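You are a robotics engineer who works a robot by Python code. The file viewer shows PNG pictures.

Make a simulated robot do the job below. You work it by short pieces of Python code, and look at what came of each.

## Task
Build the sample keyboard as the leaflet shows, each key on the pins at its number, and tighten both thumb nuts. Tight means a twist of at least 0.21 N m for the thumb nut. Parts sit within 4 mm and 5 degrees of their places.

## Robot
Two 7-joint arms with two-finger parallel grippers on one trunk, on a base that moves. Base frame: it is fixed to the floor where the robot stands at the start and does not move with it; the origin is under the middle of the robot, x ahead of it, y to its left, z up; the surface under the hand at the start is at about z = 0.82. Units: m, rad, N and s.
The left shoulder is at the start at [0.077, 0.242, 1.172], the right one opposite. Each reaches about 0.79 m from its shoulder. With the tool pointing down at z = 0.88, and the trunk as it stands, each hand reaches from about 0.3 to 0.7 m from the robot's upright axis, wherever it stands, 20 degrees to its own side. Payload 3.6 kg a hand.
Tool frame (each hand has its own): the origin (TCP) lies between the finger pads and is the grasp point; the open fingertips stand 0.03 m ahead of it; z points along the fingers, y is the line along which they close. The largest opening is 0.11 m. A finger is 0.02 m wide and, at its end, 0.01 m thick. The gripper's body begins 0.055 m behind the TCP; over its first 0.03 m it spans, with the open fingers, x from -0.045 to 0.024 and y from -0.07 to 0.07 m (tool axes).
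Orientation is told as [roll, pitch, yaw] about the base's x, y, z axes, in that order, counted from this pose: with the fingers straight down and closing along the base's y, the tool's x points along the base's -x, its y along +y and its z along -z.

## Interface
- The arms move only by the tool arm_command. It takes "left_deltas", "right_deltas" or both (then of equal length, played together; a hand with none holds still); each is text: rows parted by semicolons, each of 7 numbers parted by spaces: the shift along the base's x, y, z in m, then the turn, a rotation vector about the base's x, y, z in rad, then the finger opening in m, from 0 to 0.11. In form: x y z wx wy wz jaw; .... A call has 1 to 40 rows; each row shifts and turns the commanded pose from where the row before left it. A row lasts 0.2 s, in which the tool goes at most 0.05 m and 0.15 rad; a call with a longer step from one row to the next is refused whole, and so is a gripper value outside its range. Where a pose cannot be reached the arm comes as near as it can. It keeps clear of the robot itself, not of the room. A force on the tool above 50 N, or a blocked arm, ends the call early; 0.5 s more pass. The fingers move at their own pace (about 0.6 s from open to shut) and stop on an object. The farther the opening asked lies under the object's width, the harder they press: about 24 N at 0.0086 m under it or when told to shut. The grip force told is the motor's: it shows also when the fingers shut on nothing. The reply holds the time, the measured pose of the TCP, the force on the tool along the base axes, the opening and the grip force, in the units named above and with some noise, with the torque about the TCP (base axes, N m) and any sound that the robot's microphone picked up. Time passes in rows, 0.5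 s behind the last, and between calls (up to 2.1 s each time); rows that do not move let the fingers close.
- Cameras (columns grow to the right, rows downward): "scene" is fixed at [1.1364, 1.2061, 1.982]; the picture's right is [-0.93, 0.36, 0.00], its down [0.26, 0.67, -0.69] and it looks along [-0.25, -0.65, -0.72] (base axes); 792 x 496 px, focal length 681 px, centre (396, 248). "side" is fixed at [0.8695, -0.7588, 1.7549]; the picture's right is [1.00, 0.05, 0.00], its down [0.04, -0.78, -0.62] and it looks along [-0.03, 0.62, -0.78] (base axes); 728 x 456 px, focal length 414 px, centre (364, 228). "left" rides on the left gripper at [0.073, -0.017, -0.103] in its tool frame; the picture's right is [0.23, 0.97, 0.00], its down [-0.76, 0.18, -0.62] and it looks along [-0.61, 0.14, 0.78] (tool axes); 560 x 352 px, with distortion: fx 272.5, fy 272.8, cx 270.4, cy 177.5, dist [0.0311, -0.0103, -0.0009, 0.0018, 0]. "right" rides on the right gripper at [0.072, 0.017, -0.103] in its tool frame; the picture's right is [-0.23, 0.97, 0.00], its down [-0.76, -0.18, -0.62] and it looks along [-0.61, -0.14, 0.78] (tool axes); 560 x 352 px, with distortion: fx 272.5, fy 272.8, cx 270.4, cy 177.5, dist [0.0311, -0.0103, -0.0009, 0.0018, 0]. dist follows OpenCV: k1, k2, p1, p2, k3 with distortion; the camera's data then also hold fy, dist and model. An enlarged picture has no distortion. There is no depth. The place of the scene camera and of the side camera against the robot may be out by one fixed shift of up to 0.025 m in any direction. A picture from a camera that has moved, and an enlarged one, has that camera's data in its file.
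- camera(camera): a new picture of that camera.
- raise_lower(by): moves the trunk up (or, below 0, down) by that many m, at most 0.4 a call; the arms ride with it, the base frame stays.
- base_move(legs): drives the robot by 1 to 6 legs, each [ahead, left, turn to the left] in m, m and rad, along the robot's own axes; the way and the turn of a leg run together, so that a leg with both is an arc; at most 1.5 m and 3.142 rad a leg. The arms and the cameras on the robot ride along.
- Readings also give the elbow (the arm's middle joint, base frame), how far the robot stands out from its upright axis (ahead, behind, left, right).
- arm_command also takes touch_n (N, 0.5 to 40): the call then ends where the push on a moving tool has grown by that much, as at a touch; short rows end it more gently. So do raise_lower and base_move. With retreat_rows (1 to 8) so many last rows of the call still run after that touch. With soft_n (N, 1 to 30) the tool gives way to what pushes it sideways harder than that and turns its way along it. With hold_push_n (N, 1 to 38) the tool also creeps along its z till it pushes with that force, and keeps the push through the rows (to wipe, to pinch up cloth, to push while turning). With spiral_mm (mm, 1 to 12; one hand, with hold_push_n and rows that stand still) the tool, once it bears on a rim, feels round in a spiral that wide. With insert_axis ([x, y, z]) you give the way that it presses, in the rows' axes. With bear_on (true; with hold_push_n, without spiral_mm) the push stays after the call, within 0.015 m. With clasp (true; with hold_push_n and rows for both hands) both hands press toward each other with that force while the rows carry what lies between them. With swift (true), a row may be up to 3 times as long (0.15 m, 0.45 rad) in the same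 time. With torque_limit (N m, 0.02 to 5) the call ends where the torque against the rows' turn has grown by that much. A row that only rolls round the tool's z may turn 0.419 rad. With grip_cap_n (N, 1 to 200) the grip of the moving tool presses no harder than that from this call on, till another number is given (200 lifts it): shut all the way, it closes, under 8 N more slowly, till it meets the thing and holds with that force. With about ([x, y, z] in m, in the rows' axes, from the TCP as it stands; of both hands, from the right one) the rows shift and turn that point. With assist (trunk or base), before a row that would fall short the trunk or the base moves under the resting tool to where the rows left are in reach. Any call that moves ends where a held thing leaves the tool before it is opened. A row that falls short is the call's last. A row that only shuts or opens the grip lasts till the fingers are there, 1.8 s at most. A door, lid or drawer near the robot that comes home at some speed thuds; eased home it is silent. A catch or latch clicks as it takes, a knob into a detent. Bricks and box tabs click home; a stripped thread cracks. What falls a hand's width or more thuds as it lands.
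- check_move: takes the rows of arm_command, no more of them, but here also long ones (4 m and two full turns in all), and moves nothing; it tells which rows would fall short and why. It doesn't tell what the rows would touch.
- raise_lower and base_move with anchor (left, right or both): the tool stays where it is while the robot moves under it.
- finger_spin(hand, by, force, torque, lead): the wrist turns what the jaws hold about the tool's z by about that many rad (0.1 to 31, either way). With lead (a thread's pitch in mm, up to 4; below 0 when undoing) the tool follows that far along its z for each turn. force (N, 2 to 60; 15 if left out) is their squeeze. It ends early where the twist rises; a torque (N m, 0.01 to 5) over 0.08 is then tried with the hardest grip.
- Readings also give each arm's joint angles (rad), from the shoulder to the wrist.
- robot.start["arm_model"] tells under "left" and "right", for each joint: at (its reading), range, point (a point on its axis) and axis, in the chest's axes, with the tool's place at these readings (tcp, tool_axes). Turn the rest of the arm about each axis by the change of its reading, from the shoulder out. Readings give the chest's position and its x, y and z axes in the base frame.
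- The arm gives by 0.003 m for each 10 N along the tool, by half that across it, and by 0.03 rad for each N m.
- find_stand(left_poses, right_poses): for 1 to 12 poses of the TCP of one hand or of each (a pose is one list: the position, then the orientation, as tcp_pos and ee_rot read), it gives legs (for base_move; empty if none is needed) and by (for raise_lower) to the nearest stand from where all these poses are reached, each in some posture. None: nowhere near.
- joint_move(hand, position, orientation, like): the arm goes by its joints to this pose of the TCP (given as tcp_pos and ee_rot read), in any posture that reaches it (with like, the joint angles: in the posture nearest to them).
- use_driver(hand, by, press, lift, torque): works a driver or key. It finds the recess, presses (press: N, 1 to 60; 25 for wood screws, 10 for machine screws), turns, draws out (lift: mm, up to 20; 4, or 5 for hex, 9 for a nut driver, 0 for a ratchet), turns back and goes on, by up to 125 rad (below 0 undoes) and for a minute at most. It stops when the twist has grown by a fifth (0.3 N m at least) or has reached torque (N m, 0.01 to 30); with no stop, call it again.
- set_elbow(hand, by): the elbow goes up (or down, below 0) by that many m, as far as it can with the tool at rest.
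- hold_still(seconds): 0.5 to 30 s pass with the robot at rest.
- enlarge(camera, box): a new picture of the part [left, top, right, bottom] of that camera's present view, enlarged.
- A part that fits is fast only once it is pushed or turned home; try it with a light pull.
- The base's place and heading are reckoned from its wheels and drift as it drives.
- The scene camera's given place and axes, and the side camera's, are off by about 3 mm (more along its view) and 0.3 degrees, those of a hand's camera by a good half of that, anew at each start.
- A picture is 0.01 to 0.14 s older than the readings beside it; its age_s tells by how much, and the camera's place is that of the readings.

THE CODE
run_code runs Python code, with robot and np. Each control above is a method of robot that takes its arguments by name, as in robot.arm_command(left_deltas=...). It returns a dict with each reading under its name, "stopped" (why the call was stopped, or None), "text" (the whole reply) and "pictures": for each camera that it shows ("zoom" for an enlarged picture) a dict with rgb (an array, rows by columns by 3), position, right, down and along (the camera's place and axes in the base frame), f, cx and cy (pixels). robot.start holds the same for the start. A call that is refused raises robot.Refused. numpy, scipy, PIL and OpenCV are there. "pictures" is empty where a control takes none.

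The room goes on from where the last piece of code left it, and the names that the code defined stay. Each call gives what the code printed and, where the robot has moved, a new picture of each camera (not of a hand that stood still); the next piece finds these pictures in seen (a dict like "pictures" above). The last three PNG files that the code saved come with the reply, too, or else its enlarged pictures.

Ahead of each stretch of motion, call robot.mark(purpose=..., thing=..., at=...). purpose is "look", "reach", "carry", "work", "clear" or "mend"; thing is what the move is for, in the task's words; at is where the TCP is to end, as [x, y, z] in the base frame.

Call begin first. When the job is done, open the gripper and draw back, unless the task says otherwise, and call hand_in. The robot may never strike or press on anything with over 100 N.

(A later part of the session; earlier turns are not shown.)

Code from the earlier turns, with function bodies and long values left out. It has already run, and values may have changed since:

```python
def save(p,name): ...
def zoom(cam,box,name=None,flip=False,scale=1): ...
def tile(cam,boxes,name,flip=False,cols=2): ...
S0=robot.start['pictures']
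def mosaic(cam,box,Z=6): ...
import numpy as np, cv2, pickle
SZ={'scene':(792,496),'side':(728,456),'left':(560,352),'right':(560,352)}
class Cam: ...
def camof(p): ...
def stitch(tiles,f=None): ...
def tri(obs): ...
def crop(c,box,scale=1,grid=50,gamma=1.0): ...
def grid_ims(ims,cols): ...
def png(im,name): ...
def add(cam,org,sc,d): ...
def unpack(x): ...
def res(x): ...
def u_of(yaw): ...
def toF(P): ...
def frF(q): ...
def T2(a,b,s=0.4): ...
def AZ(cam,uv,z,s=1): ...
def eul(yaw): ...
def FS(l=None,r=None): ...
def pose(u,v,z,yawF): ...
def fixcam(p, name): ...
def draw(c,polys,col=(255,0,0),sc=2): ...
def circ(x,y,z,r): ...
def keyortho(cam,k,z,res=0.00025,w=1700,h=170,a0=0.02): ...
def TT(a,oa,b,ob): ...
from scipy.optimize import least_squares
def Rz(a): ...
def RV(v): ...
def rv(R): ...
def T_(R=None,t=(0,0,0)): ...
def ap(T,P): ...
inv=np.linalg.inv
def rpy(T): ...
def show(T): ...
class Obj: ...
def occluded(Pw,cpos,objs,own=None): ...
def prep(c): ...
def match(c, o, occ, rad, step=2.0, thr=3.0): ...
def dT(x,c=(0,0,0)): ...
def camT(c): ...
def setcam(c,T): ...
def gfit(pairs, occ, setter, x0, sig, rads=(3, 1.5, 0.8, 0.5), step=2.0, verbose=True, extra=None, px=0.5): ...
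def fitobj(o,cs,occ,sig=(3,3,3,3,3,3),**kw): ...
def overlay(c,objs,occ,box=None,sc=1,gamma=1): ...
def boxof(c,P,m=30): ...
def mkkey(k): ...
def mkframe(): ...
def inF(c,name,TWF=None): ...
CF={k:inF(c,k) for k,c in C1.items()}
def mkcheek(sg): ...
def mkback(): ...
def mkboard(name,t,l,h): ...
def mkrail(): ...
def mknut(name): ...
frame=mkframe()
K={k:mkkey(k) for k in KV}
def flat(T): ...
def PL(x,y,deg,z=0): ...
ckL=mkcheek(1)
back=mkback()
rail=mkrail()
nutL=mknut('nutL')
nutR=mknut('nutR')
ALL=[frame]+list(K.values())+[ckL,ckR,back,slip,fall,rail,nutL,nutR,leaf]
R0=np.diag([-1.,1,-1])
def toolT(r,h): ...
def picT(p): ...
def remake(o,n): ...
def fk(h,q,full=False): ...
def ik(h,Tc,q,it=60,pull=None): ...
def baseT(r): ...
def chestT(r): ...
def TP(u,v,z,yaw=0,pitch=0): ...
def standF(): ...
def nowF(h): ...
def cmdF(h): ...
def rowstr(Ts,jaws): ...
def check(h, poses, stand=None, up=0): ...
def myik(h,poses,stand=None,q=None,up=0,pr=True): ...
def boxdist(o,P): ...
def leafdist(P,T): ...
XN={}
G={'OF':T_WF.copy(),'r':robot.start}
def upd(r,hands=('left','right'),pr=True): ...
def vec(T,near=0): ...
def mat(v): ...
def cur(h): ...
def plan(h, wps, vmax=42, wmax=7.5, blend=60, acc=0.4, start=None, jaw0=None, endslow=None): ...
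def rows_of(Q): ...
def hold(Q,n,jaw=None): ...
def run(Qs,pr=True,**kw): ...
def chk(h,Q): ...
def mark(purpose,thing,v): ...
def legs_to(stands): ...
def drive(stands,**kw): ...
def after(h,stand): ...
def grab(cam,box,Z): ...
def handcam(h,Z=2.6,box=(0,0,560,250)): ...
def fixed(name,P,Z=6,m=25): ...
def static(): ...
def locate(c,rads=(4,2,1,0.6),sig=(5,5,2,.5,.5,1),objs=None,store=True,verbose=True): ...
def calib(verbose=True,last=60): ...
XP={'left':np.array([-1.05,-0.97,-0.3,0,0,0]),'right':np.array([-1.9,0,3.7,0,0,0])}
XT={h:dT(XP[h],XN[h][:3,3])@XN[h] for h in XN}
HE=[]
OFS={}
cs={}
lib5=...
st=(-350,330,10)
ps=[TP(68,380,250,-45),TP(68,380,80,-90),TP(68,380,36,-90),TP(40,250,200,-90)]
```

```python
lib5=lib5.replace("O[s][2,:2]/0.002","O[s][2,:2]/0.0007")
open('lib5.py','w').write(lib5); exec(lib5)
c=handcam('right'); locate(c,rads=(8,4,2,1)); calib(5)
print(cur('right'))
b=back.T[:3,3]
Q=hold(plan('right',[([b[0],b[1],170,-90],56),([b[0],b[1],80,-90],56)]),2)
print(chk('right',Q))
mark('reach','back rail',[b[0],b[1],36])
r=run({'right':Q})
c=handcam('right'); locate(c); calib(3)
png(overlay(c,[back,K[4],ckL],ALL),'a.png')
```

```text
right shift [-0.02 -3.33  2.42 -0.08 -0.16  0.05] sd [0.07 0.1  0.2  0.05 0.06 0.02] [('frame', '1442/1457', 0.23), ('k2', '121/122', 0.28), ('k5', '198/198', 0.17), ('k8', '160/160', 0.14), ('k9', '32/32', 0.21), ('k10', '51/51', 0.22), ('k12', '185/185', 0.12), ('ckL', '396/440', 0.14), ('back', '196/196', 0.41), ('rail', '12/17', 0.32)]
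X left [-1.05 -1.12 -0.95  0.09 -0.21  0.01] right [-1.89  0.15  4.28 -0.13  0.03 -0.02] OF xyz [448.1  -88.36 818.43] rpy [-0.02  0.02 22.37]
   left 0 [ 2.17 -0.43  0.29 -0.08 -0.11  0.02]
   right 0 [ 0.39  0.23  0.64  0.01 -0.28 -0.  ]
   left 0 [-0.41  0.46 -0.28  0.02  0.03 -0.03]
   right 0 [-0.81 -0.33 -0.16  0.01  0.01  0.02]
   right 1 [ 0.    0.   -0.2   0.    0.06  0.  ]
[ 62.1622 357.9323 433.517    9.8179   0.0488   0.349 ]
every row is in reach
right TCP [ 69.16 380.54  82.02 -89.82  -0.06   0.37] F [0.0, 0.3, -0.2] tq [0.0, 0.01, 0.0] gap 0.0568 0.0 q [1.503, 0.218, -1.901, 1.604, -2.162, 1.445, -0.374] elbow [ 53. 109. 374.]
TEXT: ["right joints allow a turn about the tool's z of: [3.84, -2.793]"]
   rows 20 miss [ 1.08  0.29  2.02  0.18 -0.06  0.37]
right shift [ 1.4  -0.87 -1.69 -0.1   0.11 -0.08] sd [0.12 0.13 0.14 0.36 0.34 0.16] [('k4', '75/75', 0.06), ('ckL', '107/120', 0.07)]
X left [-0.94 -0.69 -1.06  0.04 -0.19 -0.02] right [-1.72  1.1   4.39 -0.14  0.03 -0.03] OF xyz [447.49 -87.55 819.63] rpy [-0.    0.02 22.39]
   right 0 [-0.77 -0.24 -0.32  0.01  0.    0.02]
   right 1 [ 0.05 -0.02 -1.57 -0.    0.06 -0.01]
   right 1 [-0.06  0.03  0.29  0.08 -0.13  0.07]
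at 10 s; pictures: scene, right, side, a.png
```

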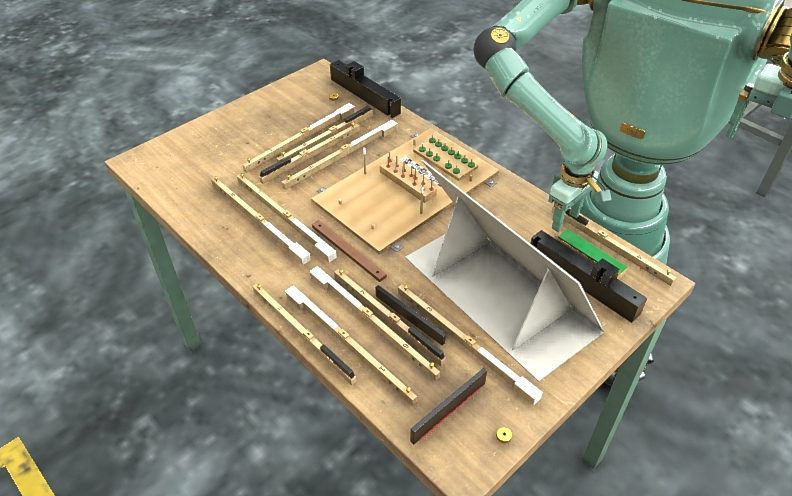

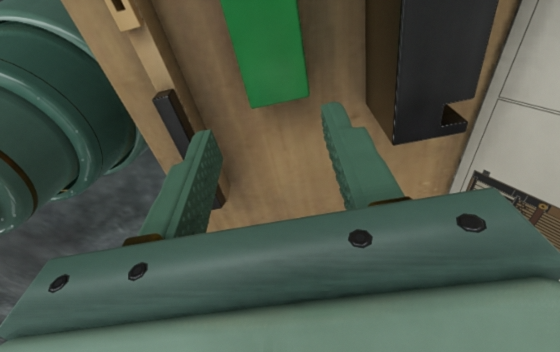

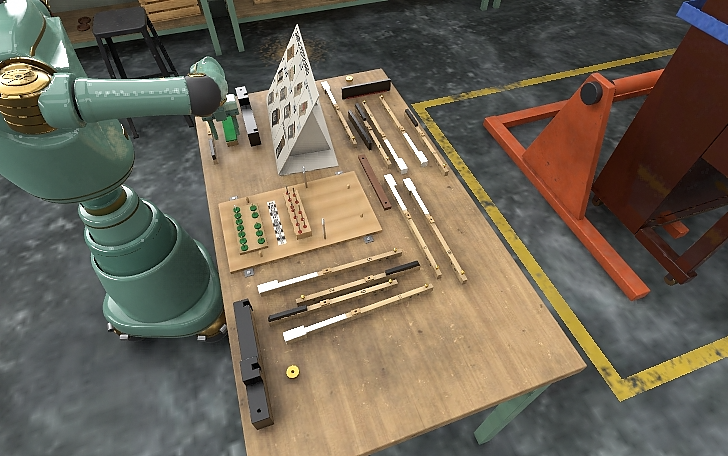

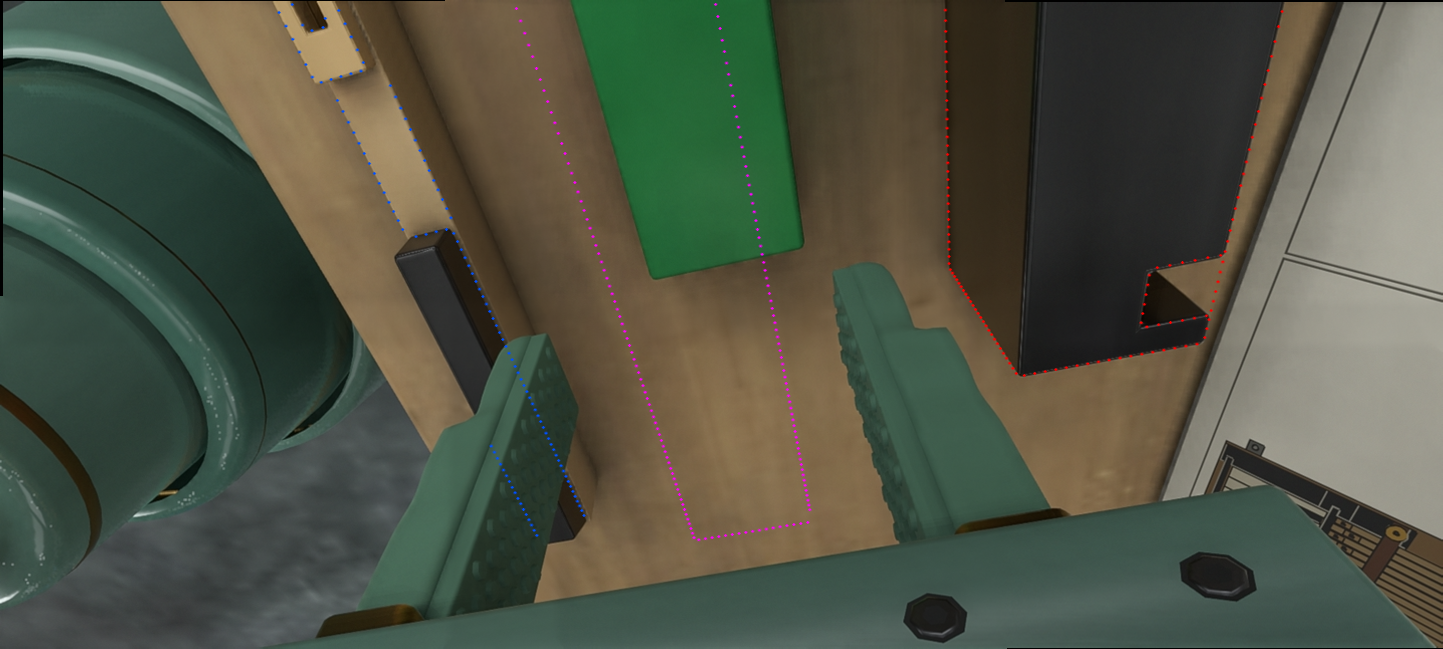

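```python
print(r['text'])
def score(c,o,occ=None):
    m=match(c,o,occ or [o],1.0,3.0,6.0)
    return 0 if m is None else m['w'].sum()
def coarse(o,cs,du,dv,da=(0,),rad=2.0):
    T0=o.T.copy(); best=(-1,None)
    for a in da:
        for x in du:
            for y in dv:
                o.T=T_(None,[x,y,0])@T0@PL(0,0,a); s=0
                for c in cs:
                    m=match(c,o,[o],rad,5.0,6.0); s+=0 if m is None else (m['w']**2).sum()
                if s>best[0]: best=(s,o.T.copy(),(x,y,a))
    o.T=best[1]; return best[0],best[2]
P=[[0,280,0],[170,280,0],[0,660,0],[170,660,60]]
sc=fixed('scene',P); sd_=fixed('side',P)
p=c.atz(np.array([[652,279],[804,246]]),24); print(p)
back.T=PL(p[:,0].mean(),p[:,1].mean()+82,0)
fitobj(back,[sc,sd_,c],ALL,sig=(5,5,.1,.01,.01,5),rads=(5,3,1.5,1)); print(show(back.T))
png(overlay(sc,[back,K[4],ckL],ALL),'a.png')
def audit(cams=('side','scene'),Z=2.5):
    P=[[0,-600,0],[0,660,0],[720,660,0],[720,-400,0],[380,600,270]]
    cs=[fixed(n,P,Z) for n in cams]
    for o in ALL:
        if not o.edges: continue
        out=[]
        for c in cs:
            m=match(c,o,ALL,1.5,3.0)
            if m is not None and len(m['P']): out.append('%d/%d %.2f'%(len(m['P']),m['tot'],np.median(abs(np.sum((c.proj(ap(o.T,m['P']))-m['q'])*m['n'],1))*m['dep']/c.f)))
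        print(o.name,out,end='; ')
    return cs
cs_=audit()
png(overlay(cs_[1],[o for o in ALL if o.edges],ALL),'b.png')
```

```text
time_s: 9.8
left_tcp_pos: [0.2196, 0.5686, 1.2733]
left_ee_rot: [0.0, 0.006, 0.562]
left_wrist_force: [0.6, -0.3, 0.2]
left_mean force: [-0.22, 0.04, 0.39]
left_torque: [0.04, 0.0, -0.02]
left_finger_gap: 0.1101
left_finger_force: 0.0
left_joint angles: [2.501, 0.862, -2.053, 1.665, 2.834, -2.126, 1.443]
left_elbow: [-0.0669, 0.586, 1.4085]
right_tcp_pos: [0.3682, 0.2878, 0.8988]
right_ee_rot: [-0.004, -0.002, -1.178]
right_wrist_force: [0.0, 0.3, -0.2]
right_mean force: [0.19, 0.08, -0.16]
right_torque: [0.0, 0.01, 0.0]
right_finger_gap: 0.0568
right_finger_force: 0.0
right_joint angles: [1.503, 0.218, -1.901, 1.604, -2.162, 1.445, -0.374]
right_elbow: [0.4554, 0.0329, 1.1924]
right joints allow a turn about the tool's z of: [3.84, -2.793]
trunk travel left (down, up): [-0.368, 0.395]
robot x, y, heading: [0.0006, 0.0821, 0.562]
stands out: [0.495, 0.314, 0.538, 0.348]
chest position: [0.0305, 0.0996, 1.2552]
chest axes: [[0.8423, 0.5307, -0.094], [-0.5331, 0.8461, -0.0001], [0.0795, 0.0502, 0.9956]]
[[ 60.2047 383.7682  24.    ]
 [ 95.6203 383.7819  24.    ]]
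[('scene', 'back', '168/169', 0.13), ('side', 'back', '85/86', 0.23), ('right', 'back', '67/67', 0.12)] sd [0.09 0.12 0.08 0.01 0.01 0.16]
xyz [ 78.27 465.29   0.04] rpy [ 0.   -0.   -0.32]
frame ['1399/1454 0.22', '1188/1273 0.26']; k1 ['258/259 0.11', '262/263 0.08']; k2 ['208/208 0.03', '202/202 0.20']; k3 ['258/260 0.14', '261/261 0.12']; k4 ['129/217 0.18', '177/180 0.11']; k5 ['264/264 0.09', '263/263 0.15']; k6 ['258/259 0.14', '262/263 0.09']; k7 ['191/205 0.11', '203/204 0.11']; k8 ['263/263 0.11', '259/260 0.11']; k9 ['205/205 0.07', '202/203 0.20']; k10 ['264/264 0.05', '263/263 0.16']; k11 ['203/203 0.10', '206/206 0.07']; k12 ['262/263 0.08', '260/260 0.11']; ckL ['193/311 0.31', '227/235 0.25']; ckR ['295/304 0.30', '265/268 0.37']; back ['66/68 0.30', '112/114 0.22']; slip ['91/154 0.12', '137/154 0.15']; fall ['96/164 0.82', '163/164 0.62']; rail ['198/202 0.13', '171/202 0.14']; nutL ['32/32 0.19', '32/32 0.16']; nutR ['32/32 0.11', '32/32 0.52'];
at 10 s; pictures: a.png, b.png
```

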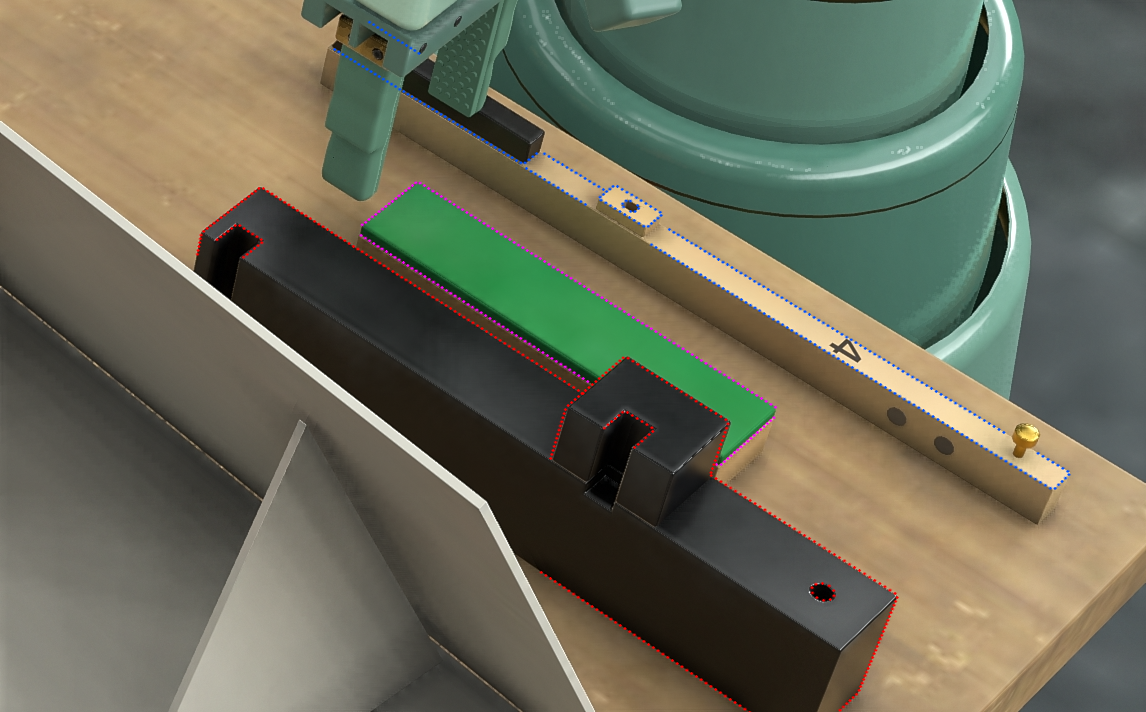

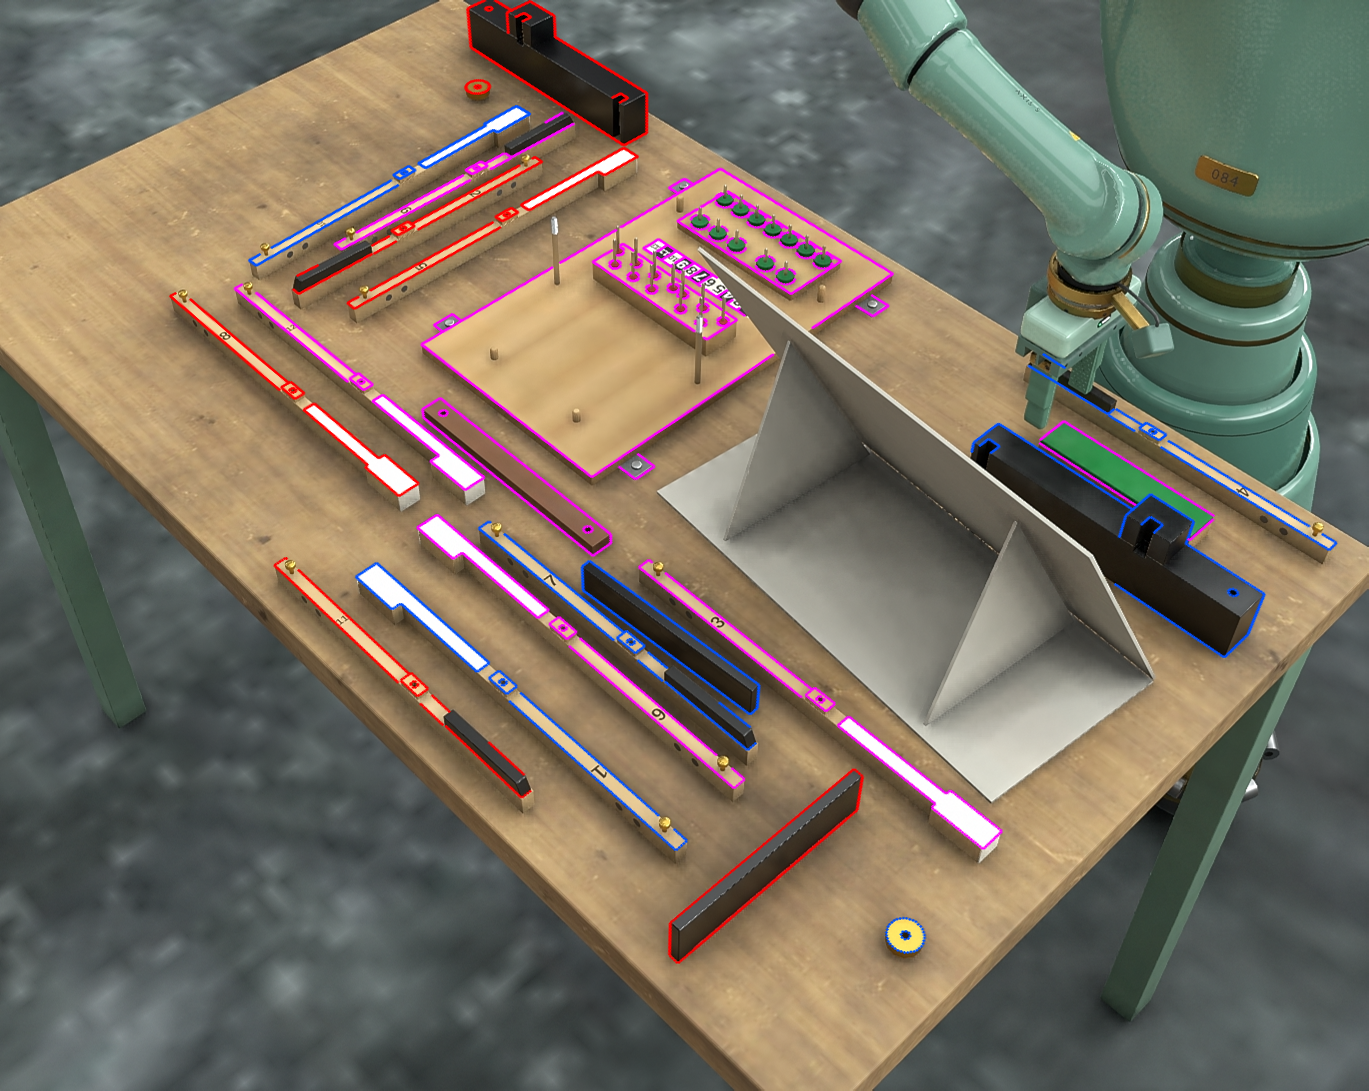

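```python
lib5+=r'''
def nowF(h): return G['D'][h]@inv(G['OF'])@G['tool'][h]
def handcam(h,Z=2.6,box=(0,0,560,250)):
    c=grab(h,box,Z); c.rep=T_(c.R.T,c.pos*1000); c.name=h; G['tool'][h]=c.rep@inv(XN[h])
    setcam(c,nowF(h)@XT[h]); return c
def see(h,rads=(3,1.5,0.8),cal=True,Z=2.6,box=(0,0,560,250),objs=None):
    c=handcam(h,Z,box); T0=camT(c)
    if cal:
        locate(c,rads=rads,objs=objs); calib(1); T1=camT(c)
        # keep the position from the picture, the tilt mostly from the readings
        Tr=inv(G['OF'])@c.rep@inv(XN[h])@XT[h]; ctr=HE[-1]['ctr']; D=T1@inv(Tr)
        setcam(c,T_(None,ap(D,ctr)-ctr)@Tr); rads=(1.2,0.7)
    locate(c,rads=rads,sig=(3,3,3,.12,.12,.1),store=False,verbose=not cal,objs=objs)
    G['D'][h]=camT(c)@inv(XT[h])@inv(inv(G['OF'])@G['tool'][h]); print(h,'seen at',np.round(cur(h),2),'reported',np.round(vec(inv(G['OF'])@G['tool'][h],G['yaw'][h]),2))
    return c
def mkfing(gap):
    o=Obj('fing')
    for sg in (1,-1):
        a,b=sorted((sg*gap/2,sg*(gap/2+10))); o.box(-10,10,a,b,10,30)
        for y in (a,b):
            for x in (-10,10): o.edge((x,y,10),(x,y,30),(0,0,0),mode='any')
            o.edge((-10,y,30),(10,y,30),(0,0,0),mode='any')
        for x in (-10,10): o.edge((x,a,30),(x,b,30),(0,0,0),mode='any')
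    return o
def fingview(h,name='a.png',extra=(),sc=4,m=22):
    f=mkfing(G['r'][h+'_finger_gap']*1000); f.T=nowF(h); P=ap(f.T,[[0,s*(G['r'][h+'_finger_gap']*500+12),z] for s in (1,-1) for z in (0,35)]); ims=[]
    for n in ('side','scene'):
        c=fixed(n,P); ims.append(overlay(c,[f]+list(extra),[f]+list(extra),boxof(c,P,m),sc))
    png(grid_ims(ims,2),name)
'''
open('lib5.py','w').write(lib5); exec(lib5)
G['D']={h:np.eye(4) for h in XN}
HE.pop()
c=see('right')
b=back.T[:3,3]; y=rpy(back.T)[2]-90
Q=hold(plan('right',[([b[0],b[1]-10,72,y],50),([b[0],b[1],62,y],50),([b[0],b[1],37,y],50)],vmax=30,blend=25),2)
print(chk('right',Q)); print(np.round(Q,1))
mark('reach','back rail',Q[-1])
r=run({'right':Q})
c=see('right')
png(overlay(c,[back,K[4],ckL],ALL),'b.png'); fingview('right')
```

```text
right shift [ 0.05 -0.05 -0.26 -0.12  0.11 -0.05] sd [0.08 0.1  0.13 0.34 0.23 0.12] [('k4', '75/75', 0.05), ('ckL', '107/120', 0.07), ('back', '67/67', 0.12)]
X left [-0.94 -0.68 -1.06  0.04 -0.19 -0.02] right [-1.73  1.12  4.39 -0.14  0.02 -0.04] OF xyz [447.52 -87.53 819.62] rpy [-0.    0.02 22.39]
   right 1 [-0.05  0.02  0.27  0.12 -0.1   0.05]
right seen at [ 69.54 379.49  80.43 -89.84  -0.09   0.37] reported [ 69.5  379.54  80.74 -89.83  -0.08   0.37]
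every row is in reach
[[ 69.5 379.5  80.4 -89.8  -0.1   0.4  56. ]
 [ 70.2 385.2  79.8 -89.9  -0.1   0.3  55.6]
 [ 71.9 400.3  78.1 -90.   -0.1   0.3  54.4]
 [ 74.7 423.9  75.5 -90.1  -0.    0.2  52.5]
 [ 77.3 447.4  72.1 -90.3  -0.    0.   50.7]
 [ 78.3 464.   58.  -90.3   0.    0.   50. ]
 [ 78.3 465.3  42.7 -90.3   0.    0.   50. ]
 [ 78.3 465.3  37.  -90.3   0.    0.   50. ]
 [ 78.3 465.3  37.  -90.3   0.    0.   50. ]
 [ 78.3 465.3  37.  -90.3   0.    0.   50. ]]
right TCP [ 77.21 464.62  36.47 -90.41  -0.19  -0.23] F [-0.3, 0.6, -0.3] tq [0.0, 0.01, -0.01] gap 0.0499 0.0 q [1.379, -0.096, -1.901, 1.138, -2.121, 1.405, -0.482] elbow [ 26. 206. 336.]
TEXT: ["right joints allow a turn about the tool's z of: [3.84, -2.618]"]
   rows 9 miss [-1.05 -0.67 -0.53 -0.09 -0.19 -0.23]
right shift [ 1.16  1.26 -0.29  0.28 -0.23 -0.11] sd [0.08 0.18 0.09 0.21 0.18 0.15] [('k4', '100/100', 0.02), ('ckL', '80/83', 0.1), ('back', '108/108', 0.13)]
X left [-0.75 -0.68 -1.07  0.04 -0.16 -0.13] right [-1.57  0.99  4.48 -0.14  0.04 -0.16] OF xyz [447.96 -87.63 819.79] rpy [ 0.    0.03 22.49]
   right 1 [-0.81 -0.91  0.34 -0.25  0.2   0.08]
right seen at [ 78.45 465.97  36.24 -90.51  -0.17  -0.27] reported [ 77.6  464.81  36.61 -90.51  -0.18  -0.25]
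at 12 s; pictures: scene, right, side, b.png, a.png
```

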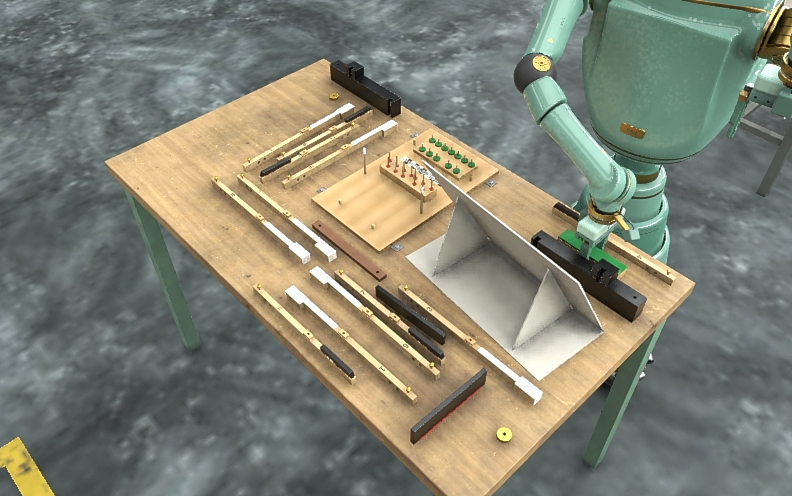

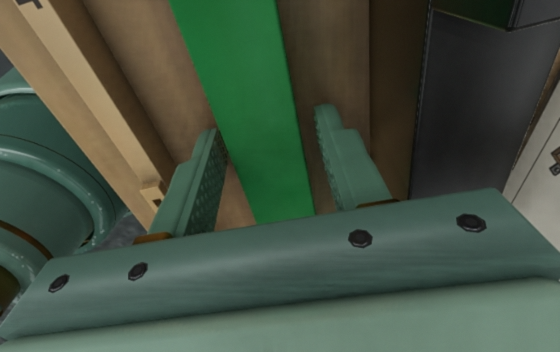

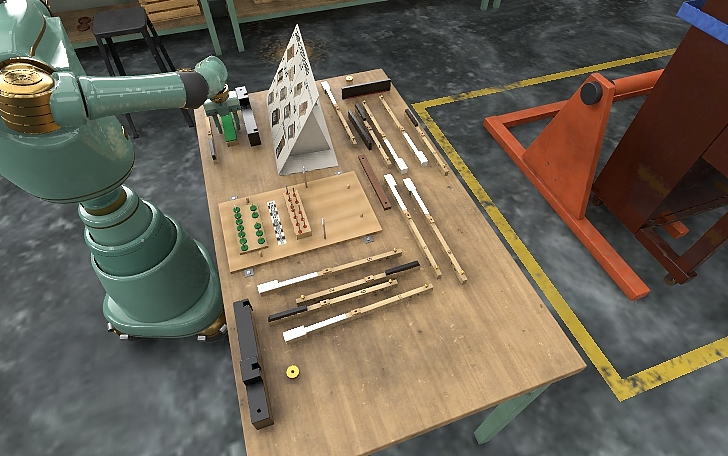

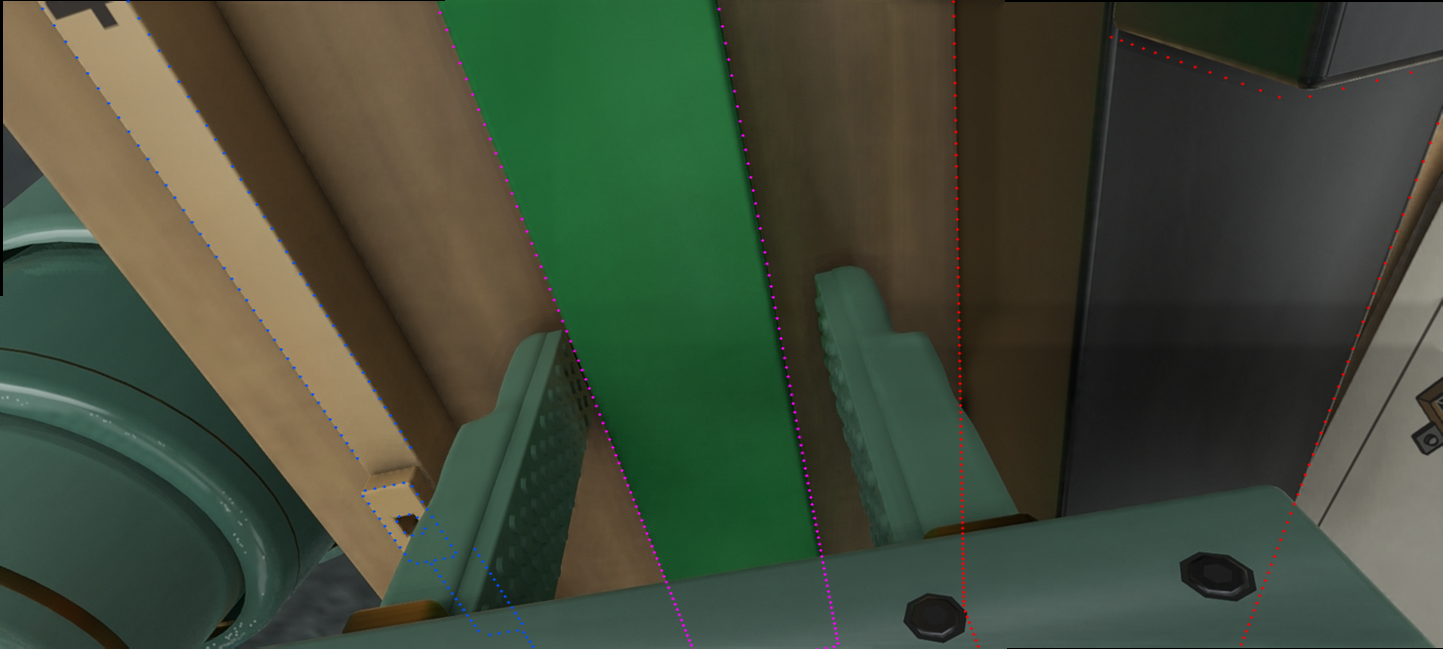

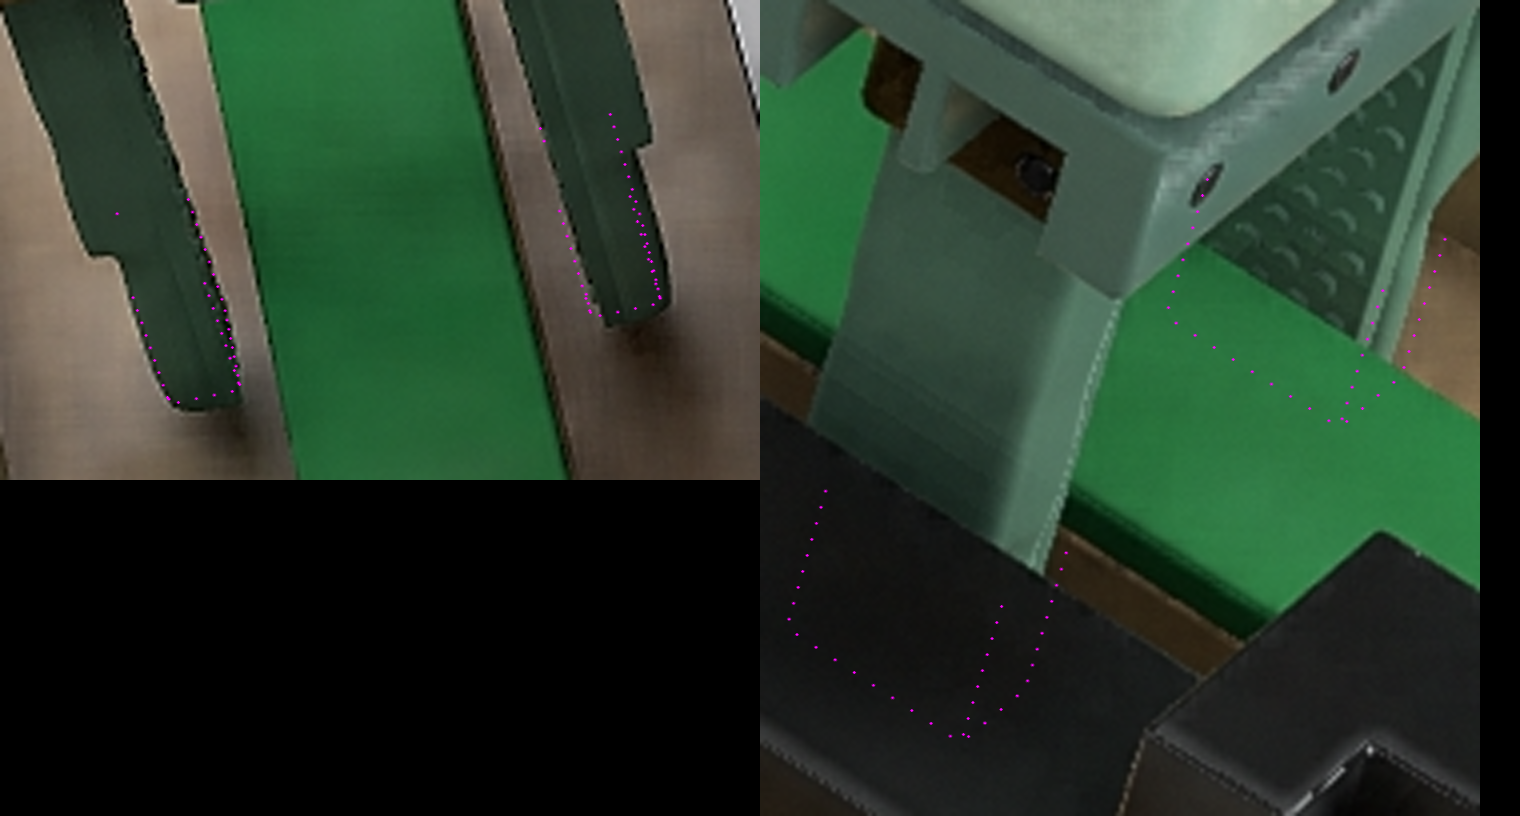

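```python
XP={'left':np.array([0.5,-1.0,-2.7,0,0,0]),'right':np.array([-0.2,0,1.5,0,0,0])}
calib(7); c=see('right',cal=False)
v=cur('right'); G['inhand']={}
Tg=inv(nowF('right'))@back.T; print('rail in hand',show(Tg))
mark('reach','back rail',v)
Q=hold(np.r_[v,50][None],1,20); r=run({'right':Q})
G['held']['right']=back; G['inhand']['right']=Tg
v=cur('right')
Q=plan('right',[([v[0],v[1],130,-90],20),([70,230,200,-90],20)],blend=70)
print(chk('right',Q))
mark('carry','back rail',Q[-1]); r=run({'right':Q})
back.T=nowF('right')@Tg
```

```text
X left [ 0.55 -0.79 -3.39  0.04 -0.21 -0.24] right [-0.97  0.79  2.19 -0.17 -0.02 -0.28] OF xyz [448.12 -87.59 822.08] rpy [ 0.    0.02 22.55]
   left 0 [ 2.03 -0.63  0.28 -0.05 -0.12  0.02]
   right 0 [ 0.45  0.29  0.4   0.01 -0.32  0.  ]
   left 0 [-0.51  0.3  -0.28  0.05  0.02 -0.03]
   right 0 [-0.7  -0.25 -0.38  0.01 -0.03  0.02]
   right 1 [ 0.01 -0.06 -1.78  0.02  0.02 -0.05]
   right 1 [ 0.36  0.79 -0.01  0.07 -0.13  0.02]
   right 1 [-0.59 -0.44  0.32 -0.32  0.19  0.09]
right shift [-0.25 -0.62  0.02  0.05 -0.05 -0.01] sd [0.06 0.21 0.08 0.11 0.1  0.08] [('k4', '100/100', 0.02), ('ckL', '81/84', 0.09), ('back', '109/109', 0.14)]
right seen at [ 78.52 465.29  33.91 -90.57  -0.14  -0.29] reported [ 77.91 464.76  34.28 -90.57  -0.18  -0.24]
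rail in hand xyz [ 0.08 -0.43 33.87] rpy [-179.86   -0.29   89.76]
right TCP [ 78.07 465.63  34.35 -90.57  -0.16  -0.25] F [-0.4, -0.8, 0.2] tq [-0.01, 0.01, 0.02] gap 0.0355 24.1 q [1.381, -0.096, -1.901, 1.14, -2.121, 1.405, -0.48] elbow [ 26. 206. 334.]
TEXT: ["right joints allow a turn about the tool's z of: [3.84, -2.618]"]
   rows 1 miss [-0.46  0.34  0.44 -0.01 -0.02  0.04]
every row is in reach
right TCP [ 70.74 229.83 200.83 -89.96   0.14   0.21] F [0.3, -0.3, -1.2] tq [-0.02, 0.0, 0.02] gap 0.0355 23.7 q [1.794, 0.747, -1.864, 2.093, -2.063, 1.609, -0.55] elbow [ 21. -49. 456.]
TEXT: ["right joints allow a turn about the tool's z of: [4.014, -2.443]"]
   rows 10 miss [ 0.74 -0.17  0.83  0.04  0.14  0.21]
at 16 s; pictures: scene, right, side, 266_zoom.png, 267_zoom.png, 268_zoom.png
```

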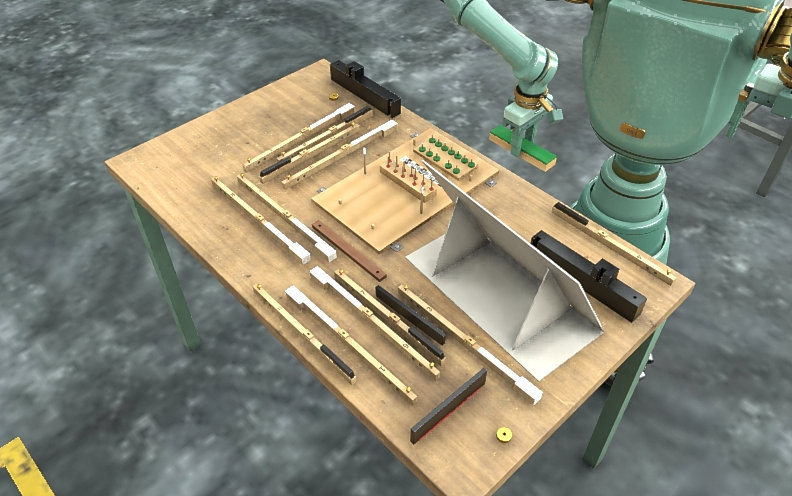

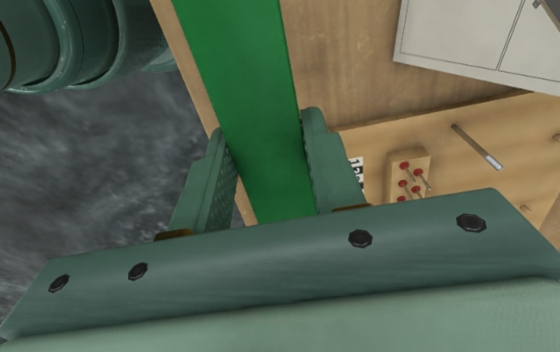

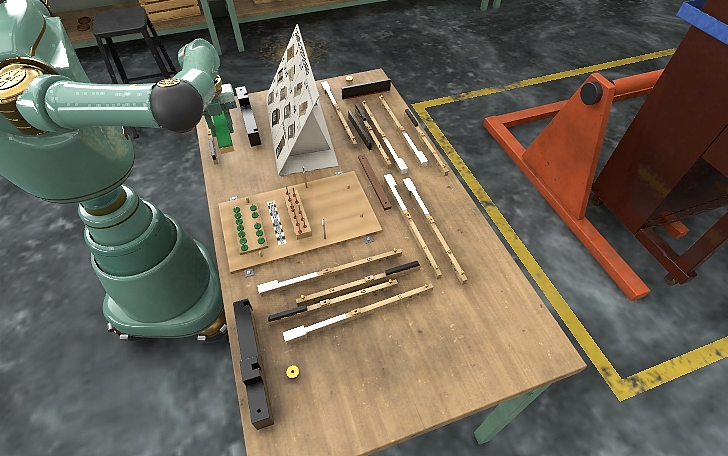

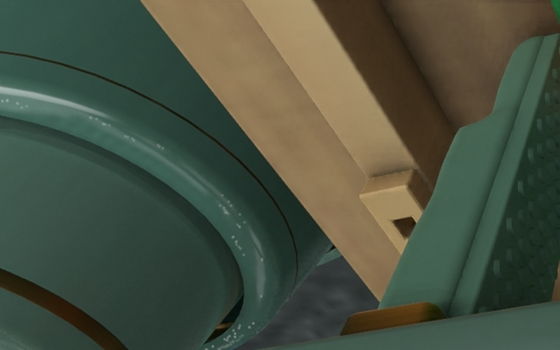

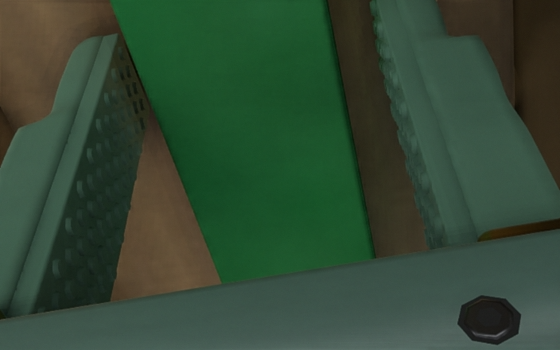

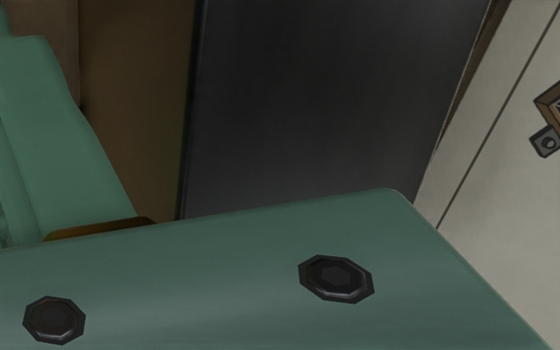

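```python
def gpose(o,a,c,camback,near):
    # tool pose for a grasp at a along the key, TCP c over its bottom
    T=o.T@T_(Rz(np.pi if camback else 0)@R0,[a,0,c]); return vec(flat_tool(T),near)
def flat_tool(T): v=vec(T); v[4:]=0; return mat(v)
g=gpose(K[4],60,40,True,-90); print(g)
Q=hold(plan('left',[(g+[0,10,130,0,0,0],26),(g+[0,0,35,0,0,0],26)],blend=80),2)
print(chk('left',Q))
mark('reach','key 4',g)
r=run({'left':Q})
c=see('left')
png(overlay(c,[K[4],ckL],ALL),'b.png'); fingview('left'); fingview('right','c.png',[back])
```

```text
[ 13.0618 509.0989  40.     -89.8719   0.       0.    ]
every row is in reach
left TCP [ 11.45 508.16  75.28 -89.74  -0.39   0.02] F [-1.6, 0.0, 0.1] tq [-0.03, -0.01, -0.04] gap 0.026 0.0 q [1.381, 0.579, -1.789, 1.929, 1.669, -1.559, 0.147] elbow [-100.  765.  349.]
TEXT: ["left joints allow a turn about the tool's z of: [3.142, -2.793]"]
   rows 20 miss [-1.62 -0.94  0.28  0.13 -0.39  0.02]
left shift [ 0.53 -0.51 -1.57 -0.03 -0.03 -0.27] sd [0.07 0.2  0.32 0.23 0.18 0.13] [('k4', '152/152', 0.03), ('ckL', '146/146', 0.06)]
X left [ 0.29 -0.35 -3.05  0.05 -0.23 -0.19] right [-0.99  0.91  1.86 -0.18 -0.01 -0.27] OF xyz [448.07 -87.46 822.44] rpy [ 0.01  0.03 22.56]
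   left 1 [-0.04  0.07  0.8  -0.01  0.03  0.19]
left seen at [ 11.55 507.86  74.01 -89.81  -0.37  -0.  ] reported [ 11.54 508.03  74.84 -89.76  -0.4    0.01]
at 20 s; pictures: scene, left, side, b.png, a.png, c.png
```

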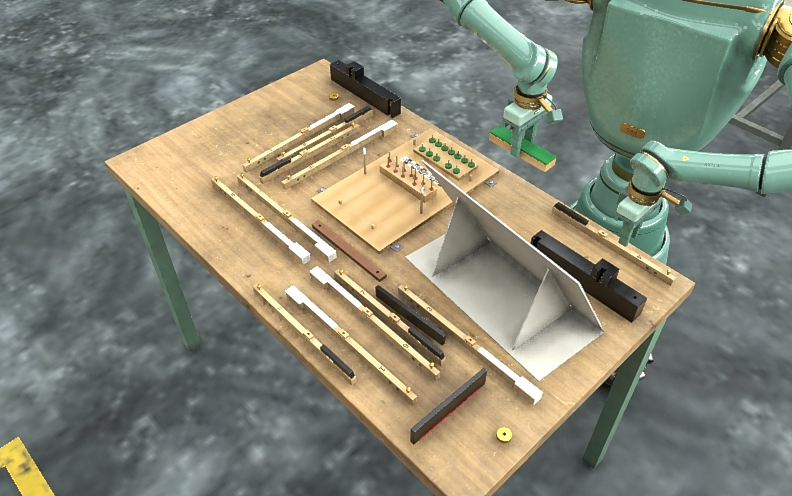

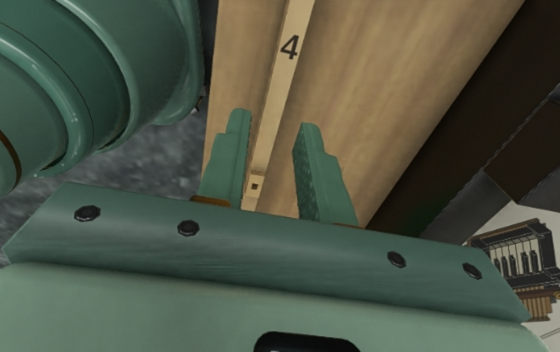

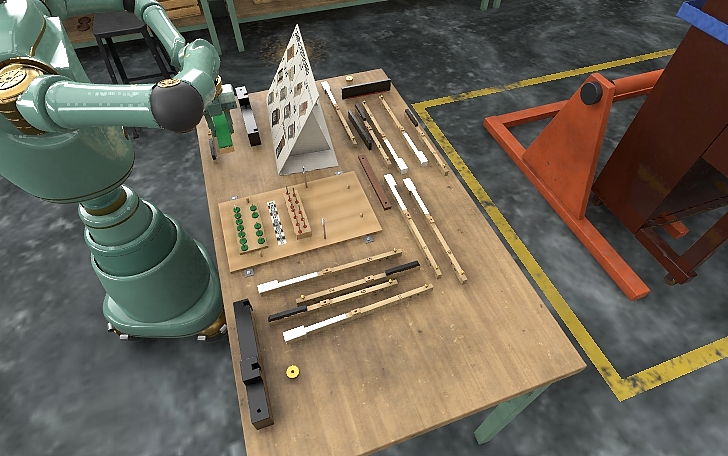

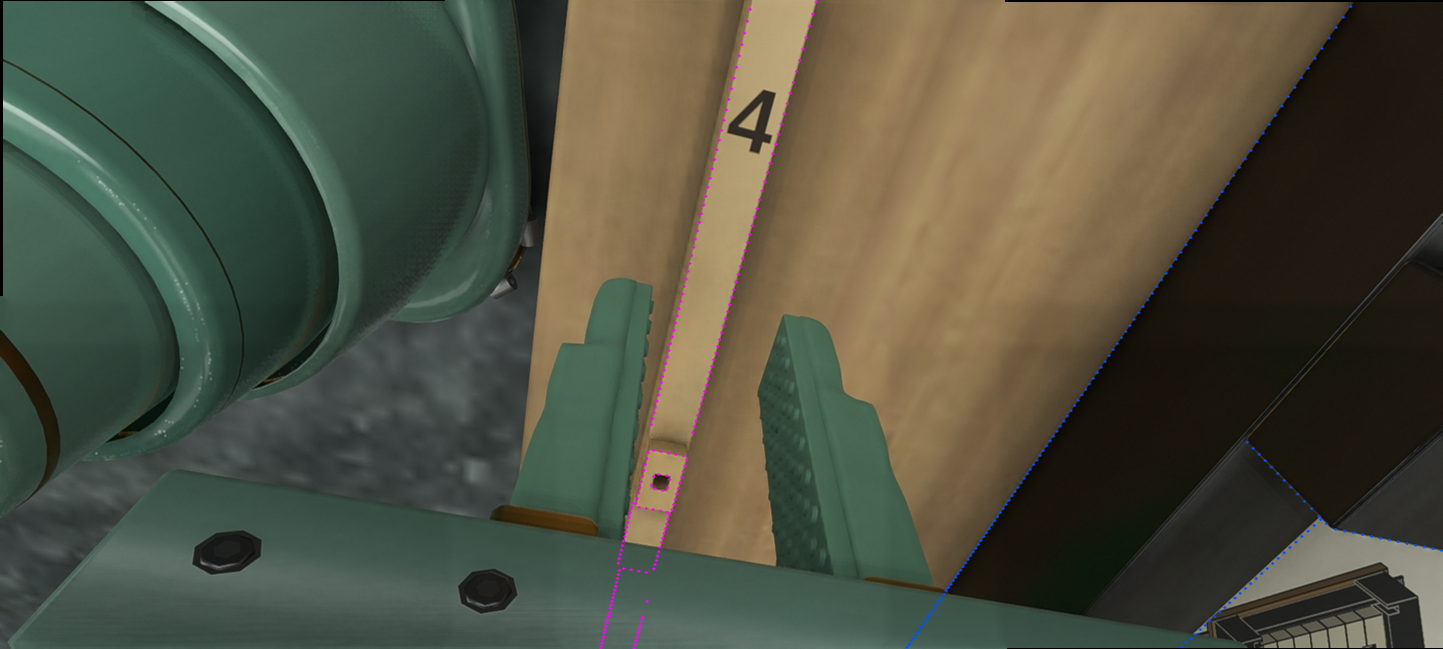

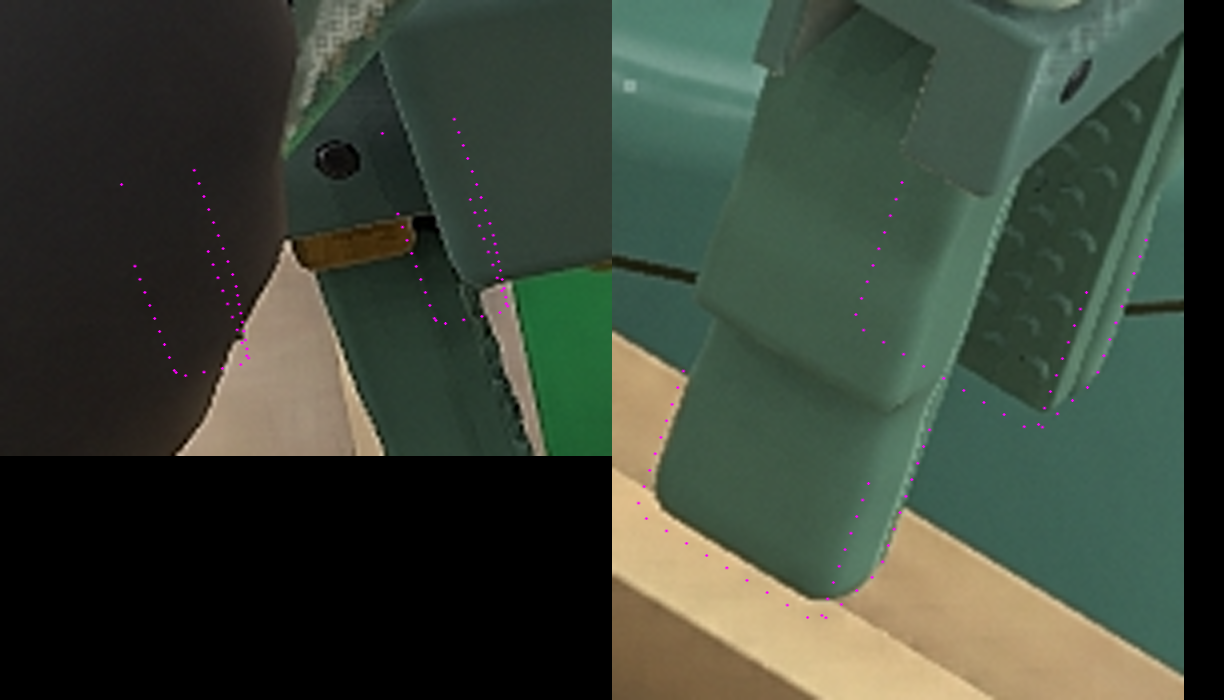

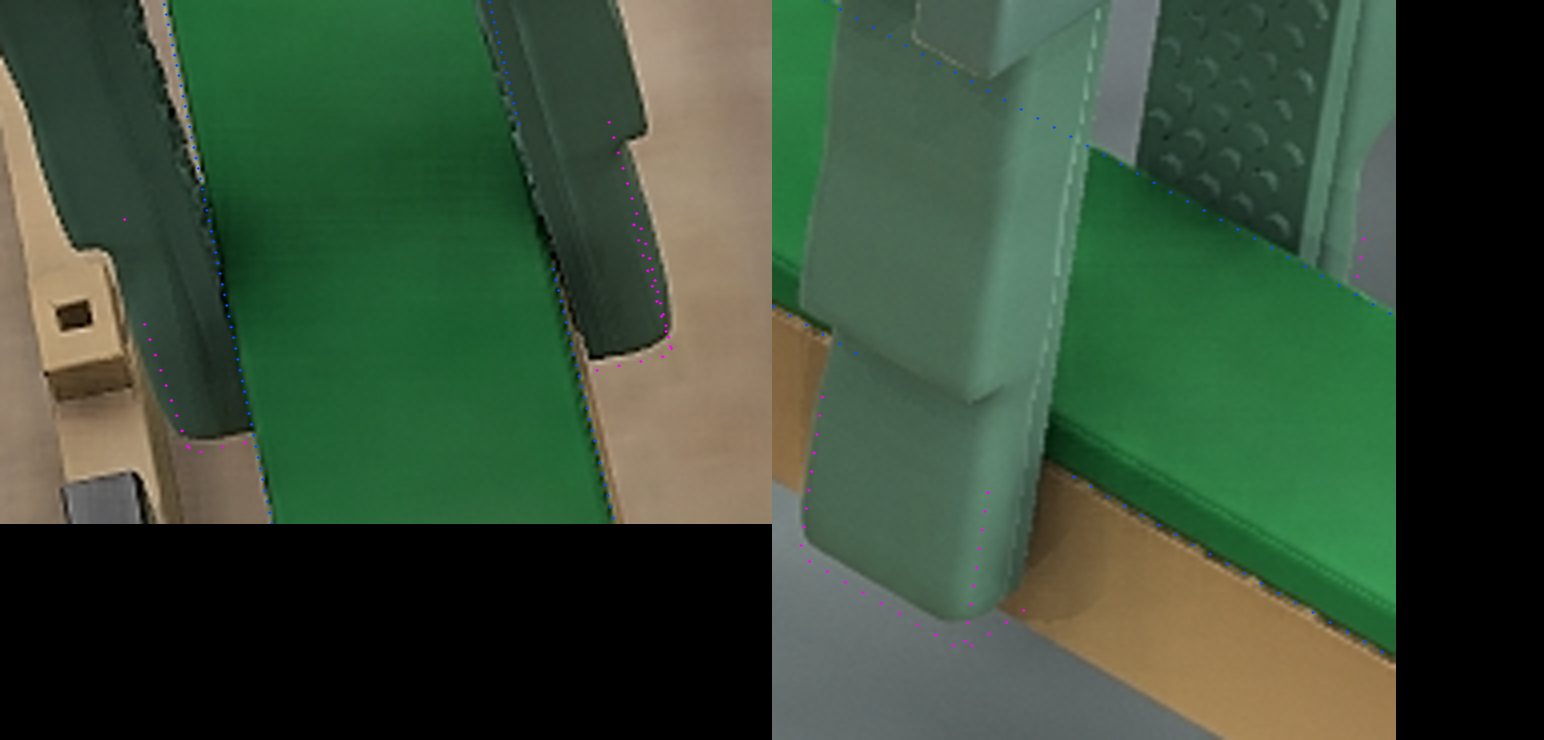

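```python
XP={'left':np.array([0.5,-0.8,-1.2,0,0,0]),'right':np.array([-0.6,0.5,3.6,0,0,0])}
Tr=nowF('right')@XT['right']; 
calib(1); c=see('left',cal=False)
G['D']['right']=Tr@inv(XT['right'])@inv(inv(G['OF'])@G['tool']['right']); G['inhand']['right']=inv(nowF('right'))@back.T
mark('reach','key 4',g)
Q=hold(plan('left',[(g+[0,0,14,0,0,0],24),(g,24)],vmax=20,blend=8),2); r=run({'left':Q})
c=see('left',cal=False)
print('err',cur('left')-g)
```

```text
X left [ 0.3  -0.28 -1.28  0.05 -0.23 -0.19] right [-1.08  0.99  3.69 -0.17 -0.01 -0.27] OF xyz [448.14 -87.42 820.63] rpy [ 0.01  0.03 22.56]
   left 1 [-0.03  0.06  0.85 -0.01  0.03  0.19]
left shift [-0.    0.03 -0.05  0.01 -0.02 -0.04] sd [0.06 0.16 0.2  0.1  0.1  0.07] [('k4', '152/152', 0.03), ('ckL', '146/146', 0.06)]
left seen at [ 11.48 507.87  75.77 -89.84  -0.37  -0.01] reported [ 11.48 508.02  76.66 -89.76  -0.4    0.01]
left TCP [ 13.13 507.88  40.63 -89.81   0.25   0.17] F [-0.1, 0.3, 0.1] tq [0.01, -0.02, -0.02] gap 0.0243 0.1 q [1.309, 0.55, -1.803, 1.847, 1.592, -1.513, 0.105] elbow [-100.  753.  329.]
TEXT: ["left joints allow a turn about the tool's z of: [2.967, -2.793]"]
   rows 7 miss [ 0.07 -1.22  0.63  0.06  0.25  0.17]
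left shift [ 0.35 -0.02  0.55 -0.    0.01  0.  ] sd [0.08 0.25 0.24 0.11 0.12 0.08] [('k4', '104/104', 0.04), ('ckL', '85/85', 0.01)]
left seen at [ 13.48 507.86  41.18 -89.81   0.25   0.18] reported [ 13.11 508.01  41.51 -89.73   0.22   0.2 ]
err [ 0.4216 -1.2402  1.1774  0.065   0.2493  0.1797]
at 22 s; pictures: scene, left, side, 300_zoom.png, 301_zoom.png, 302_zoom.png
```

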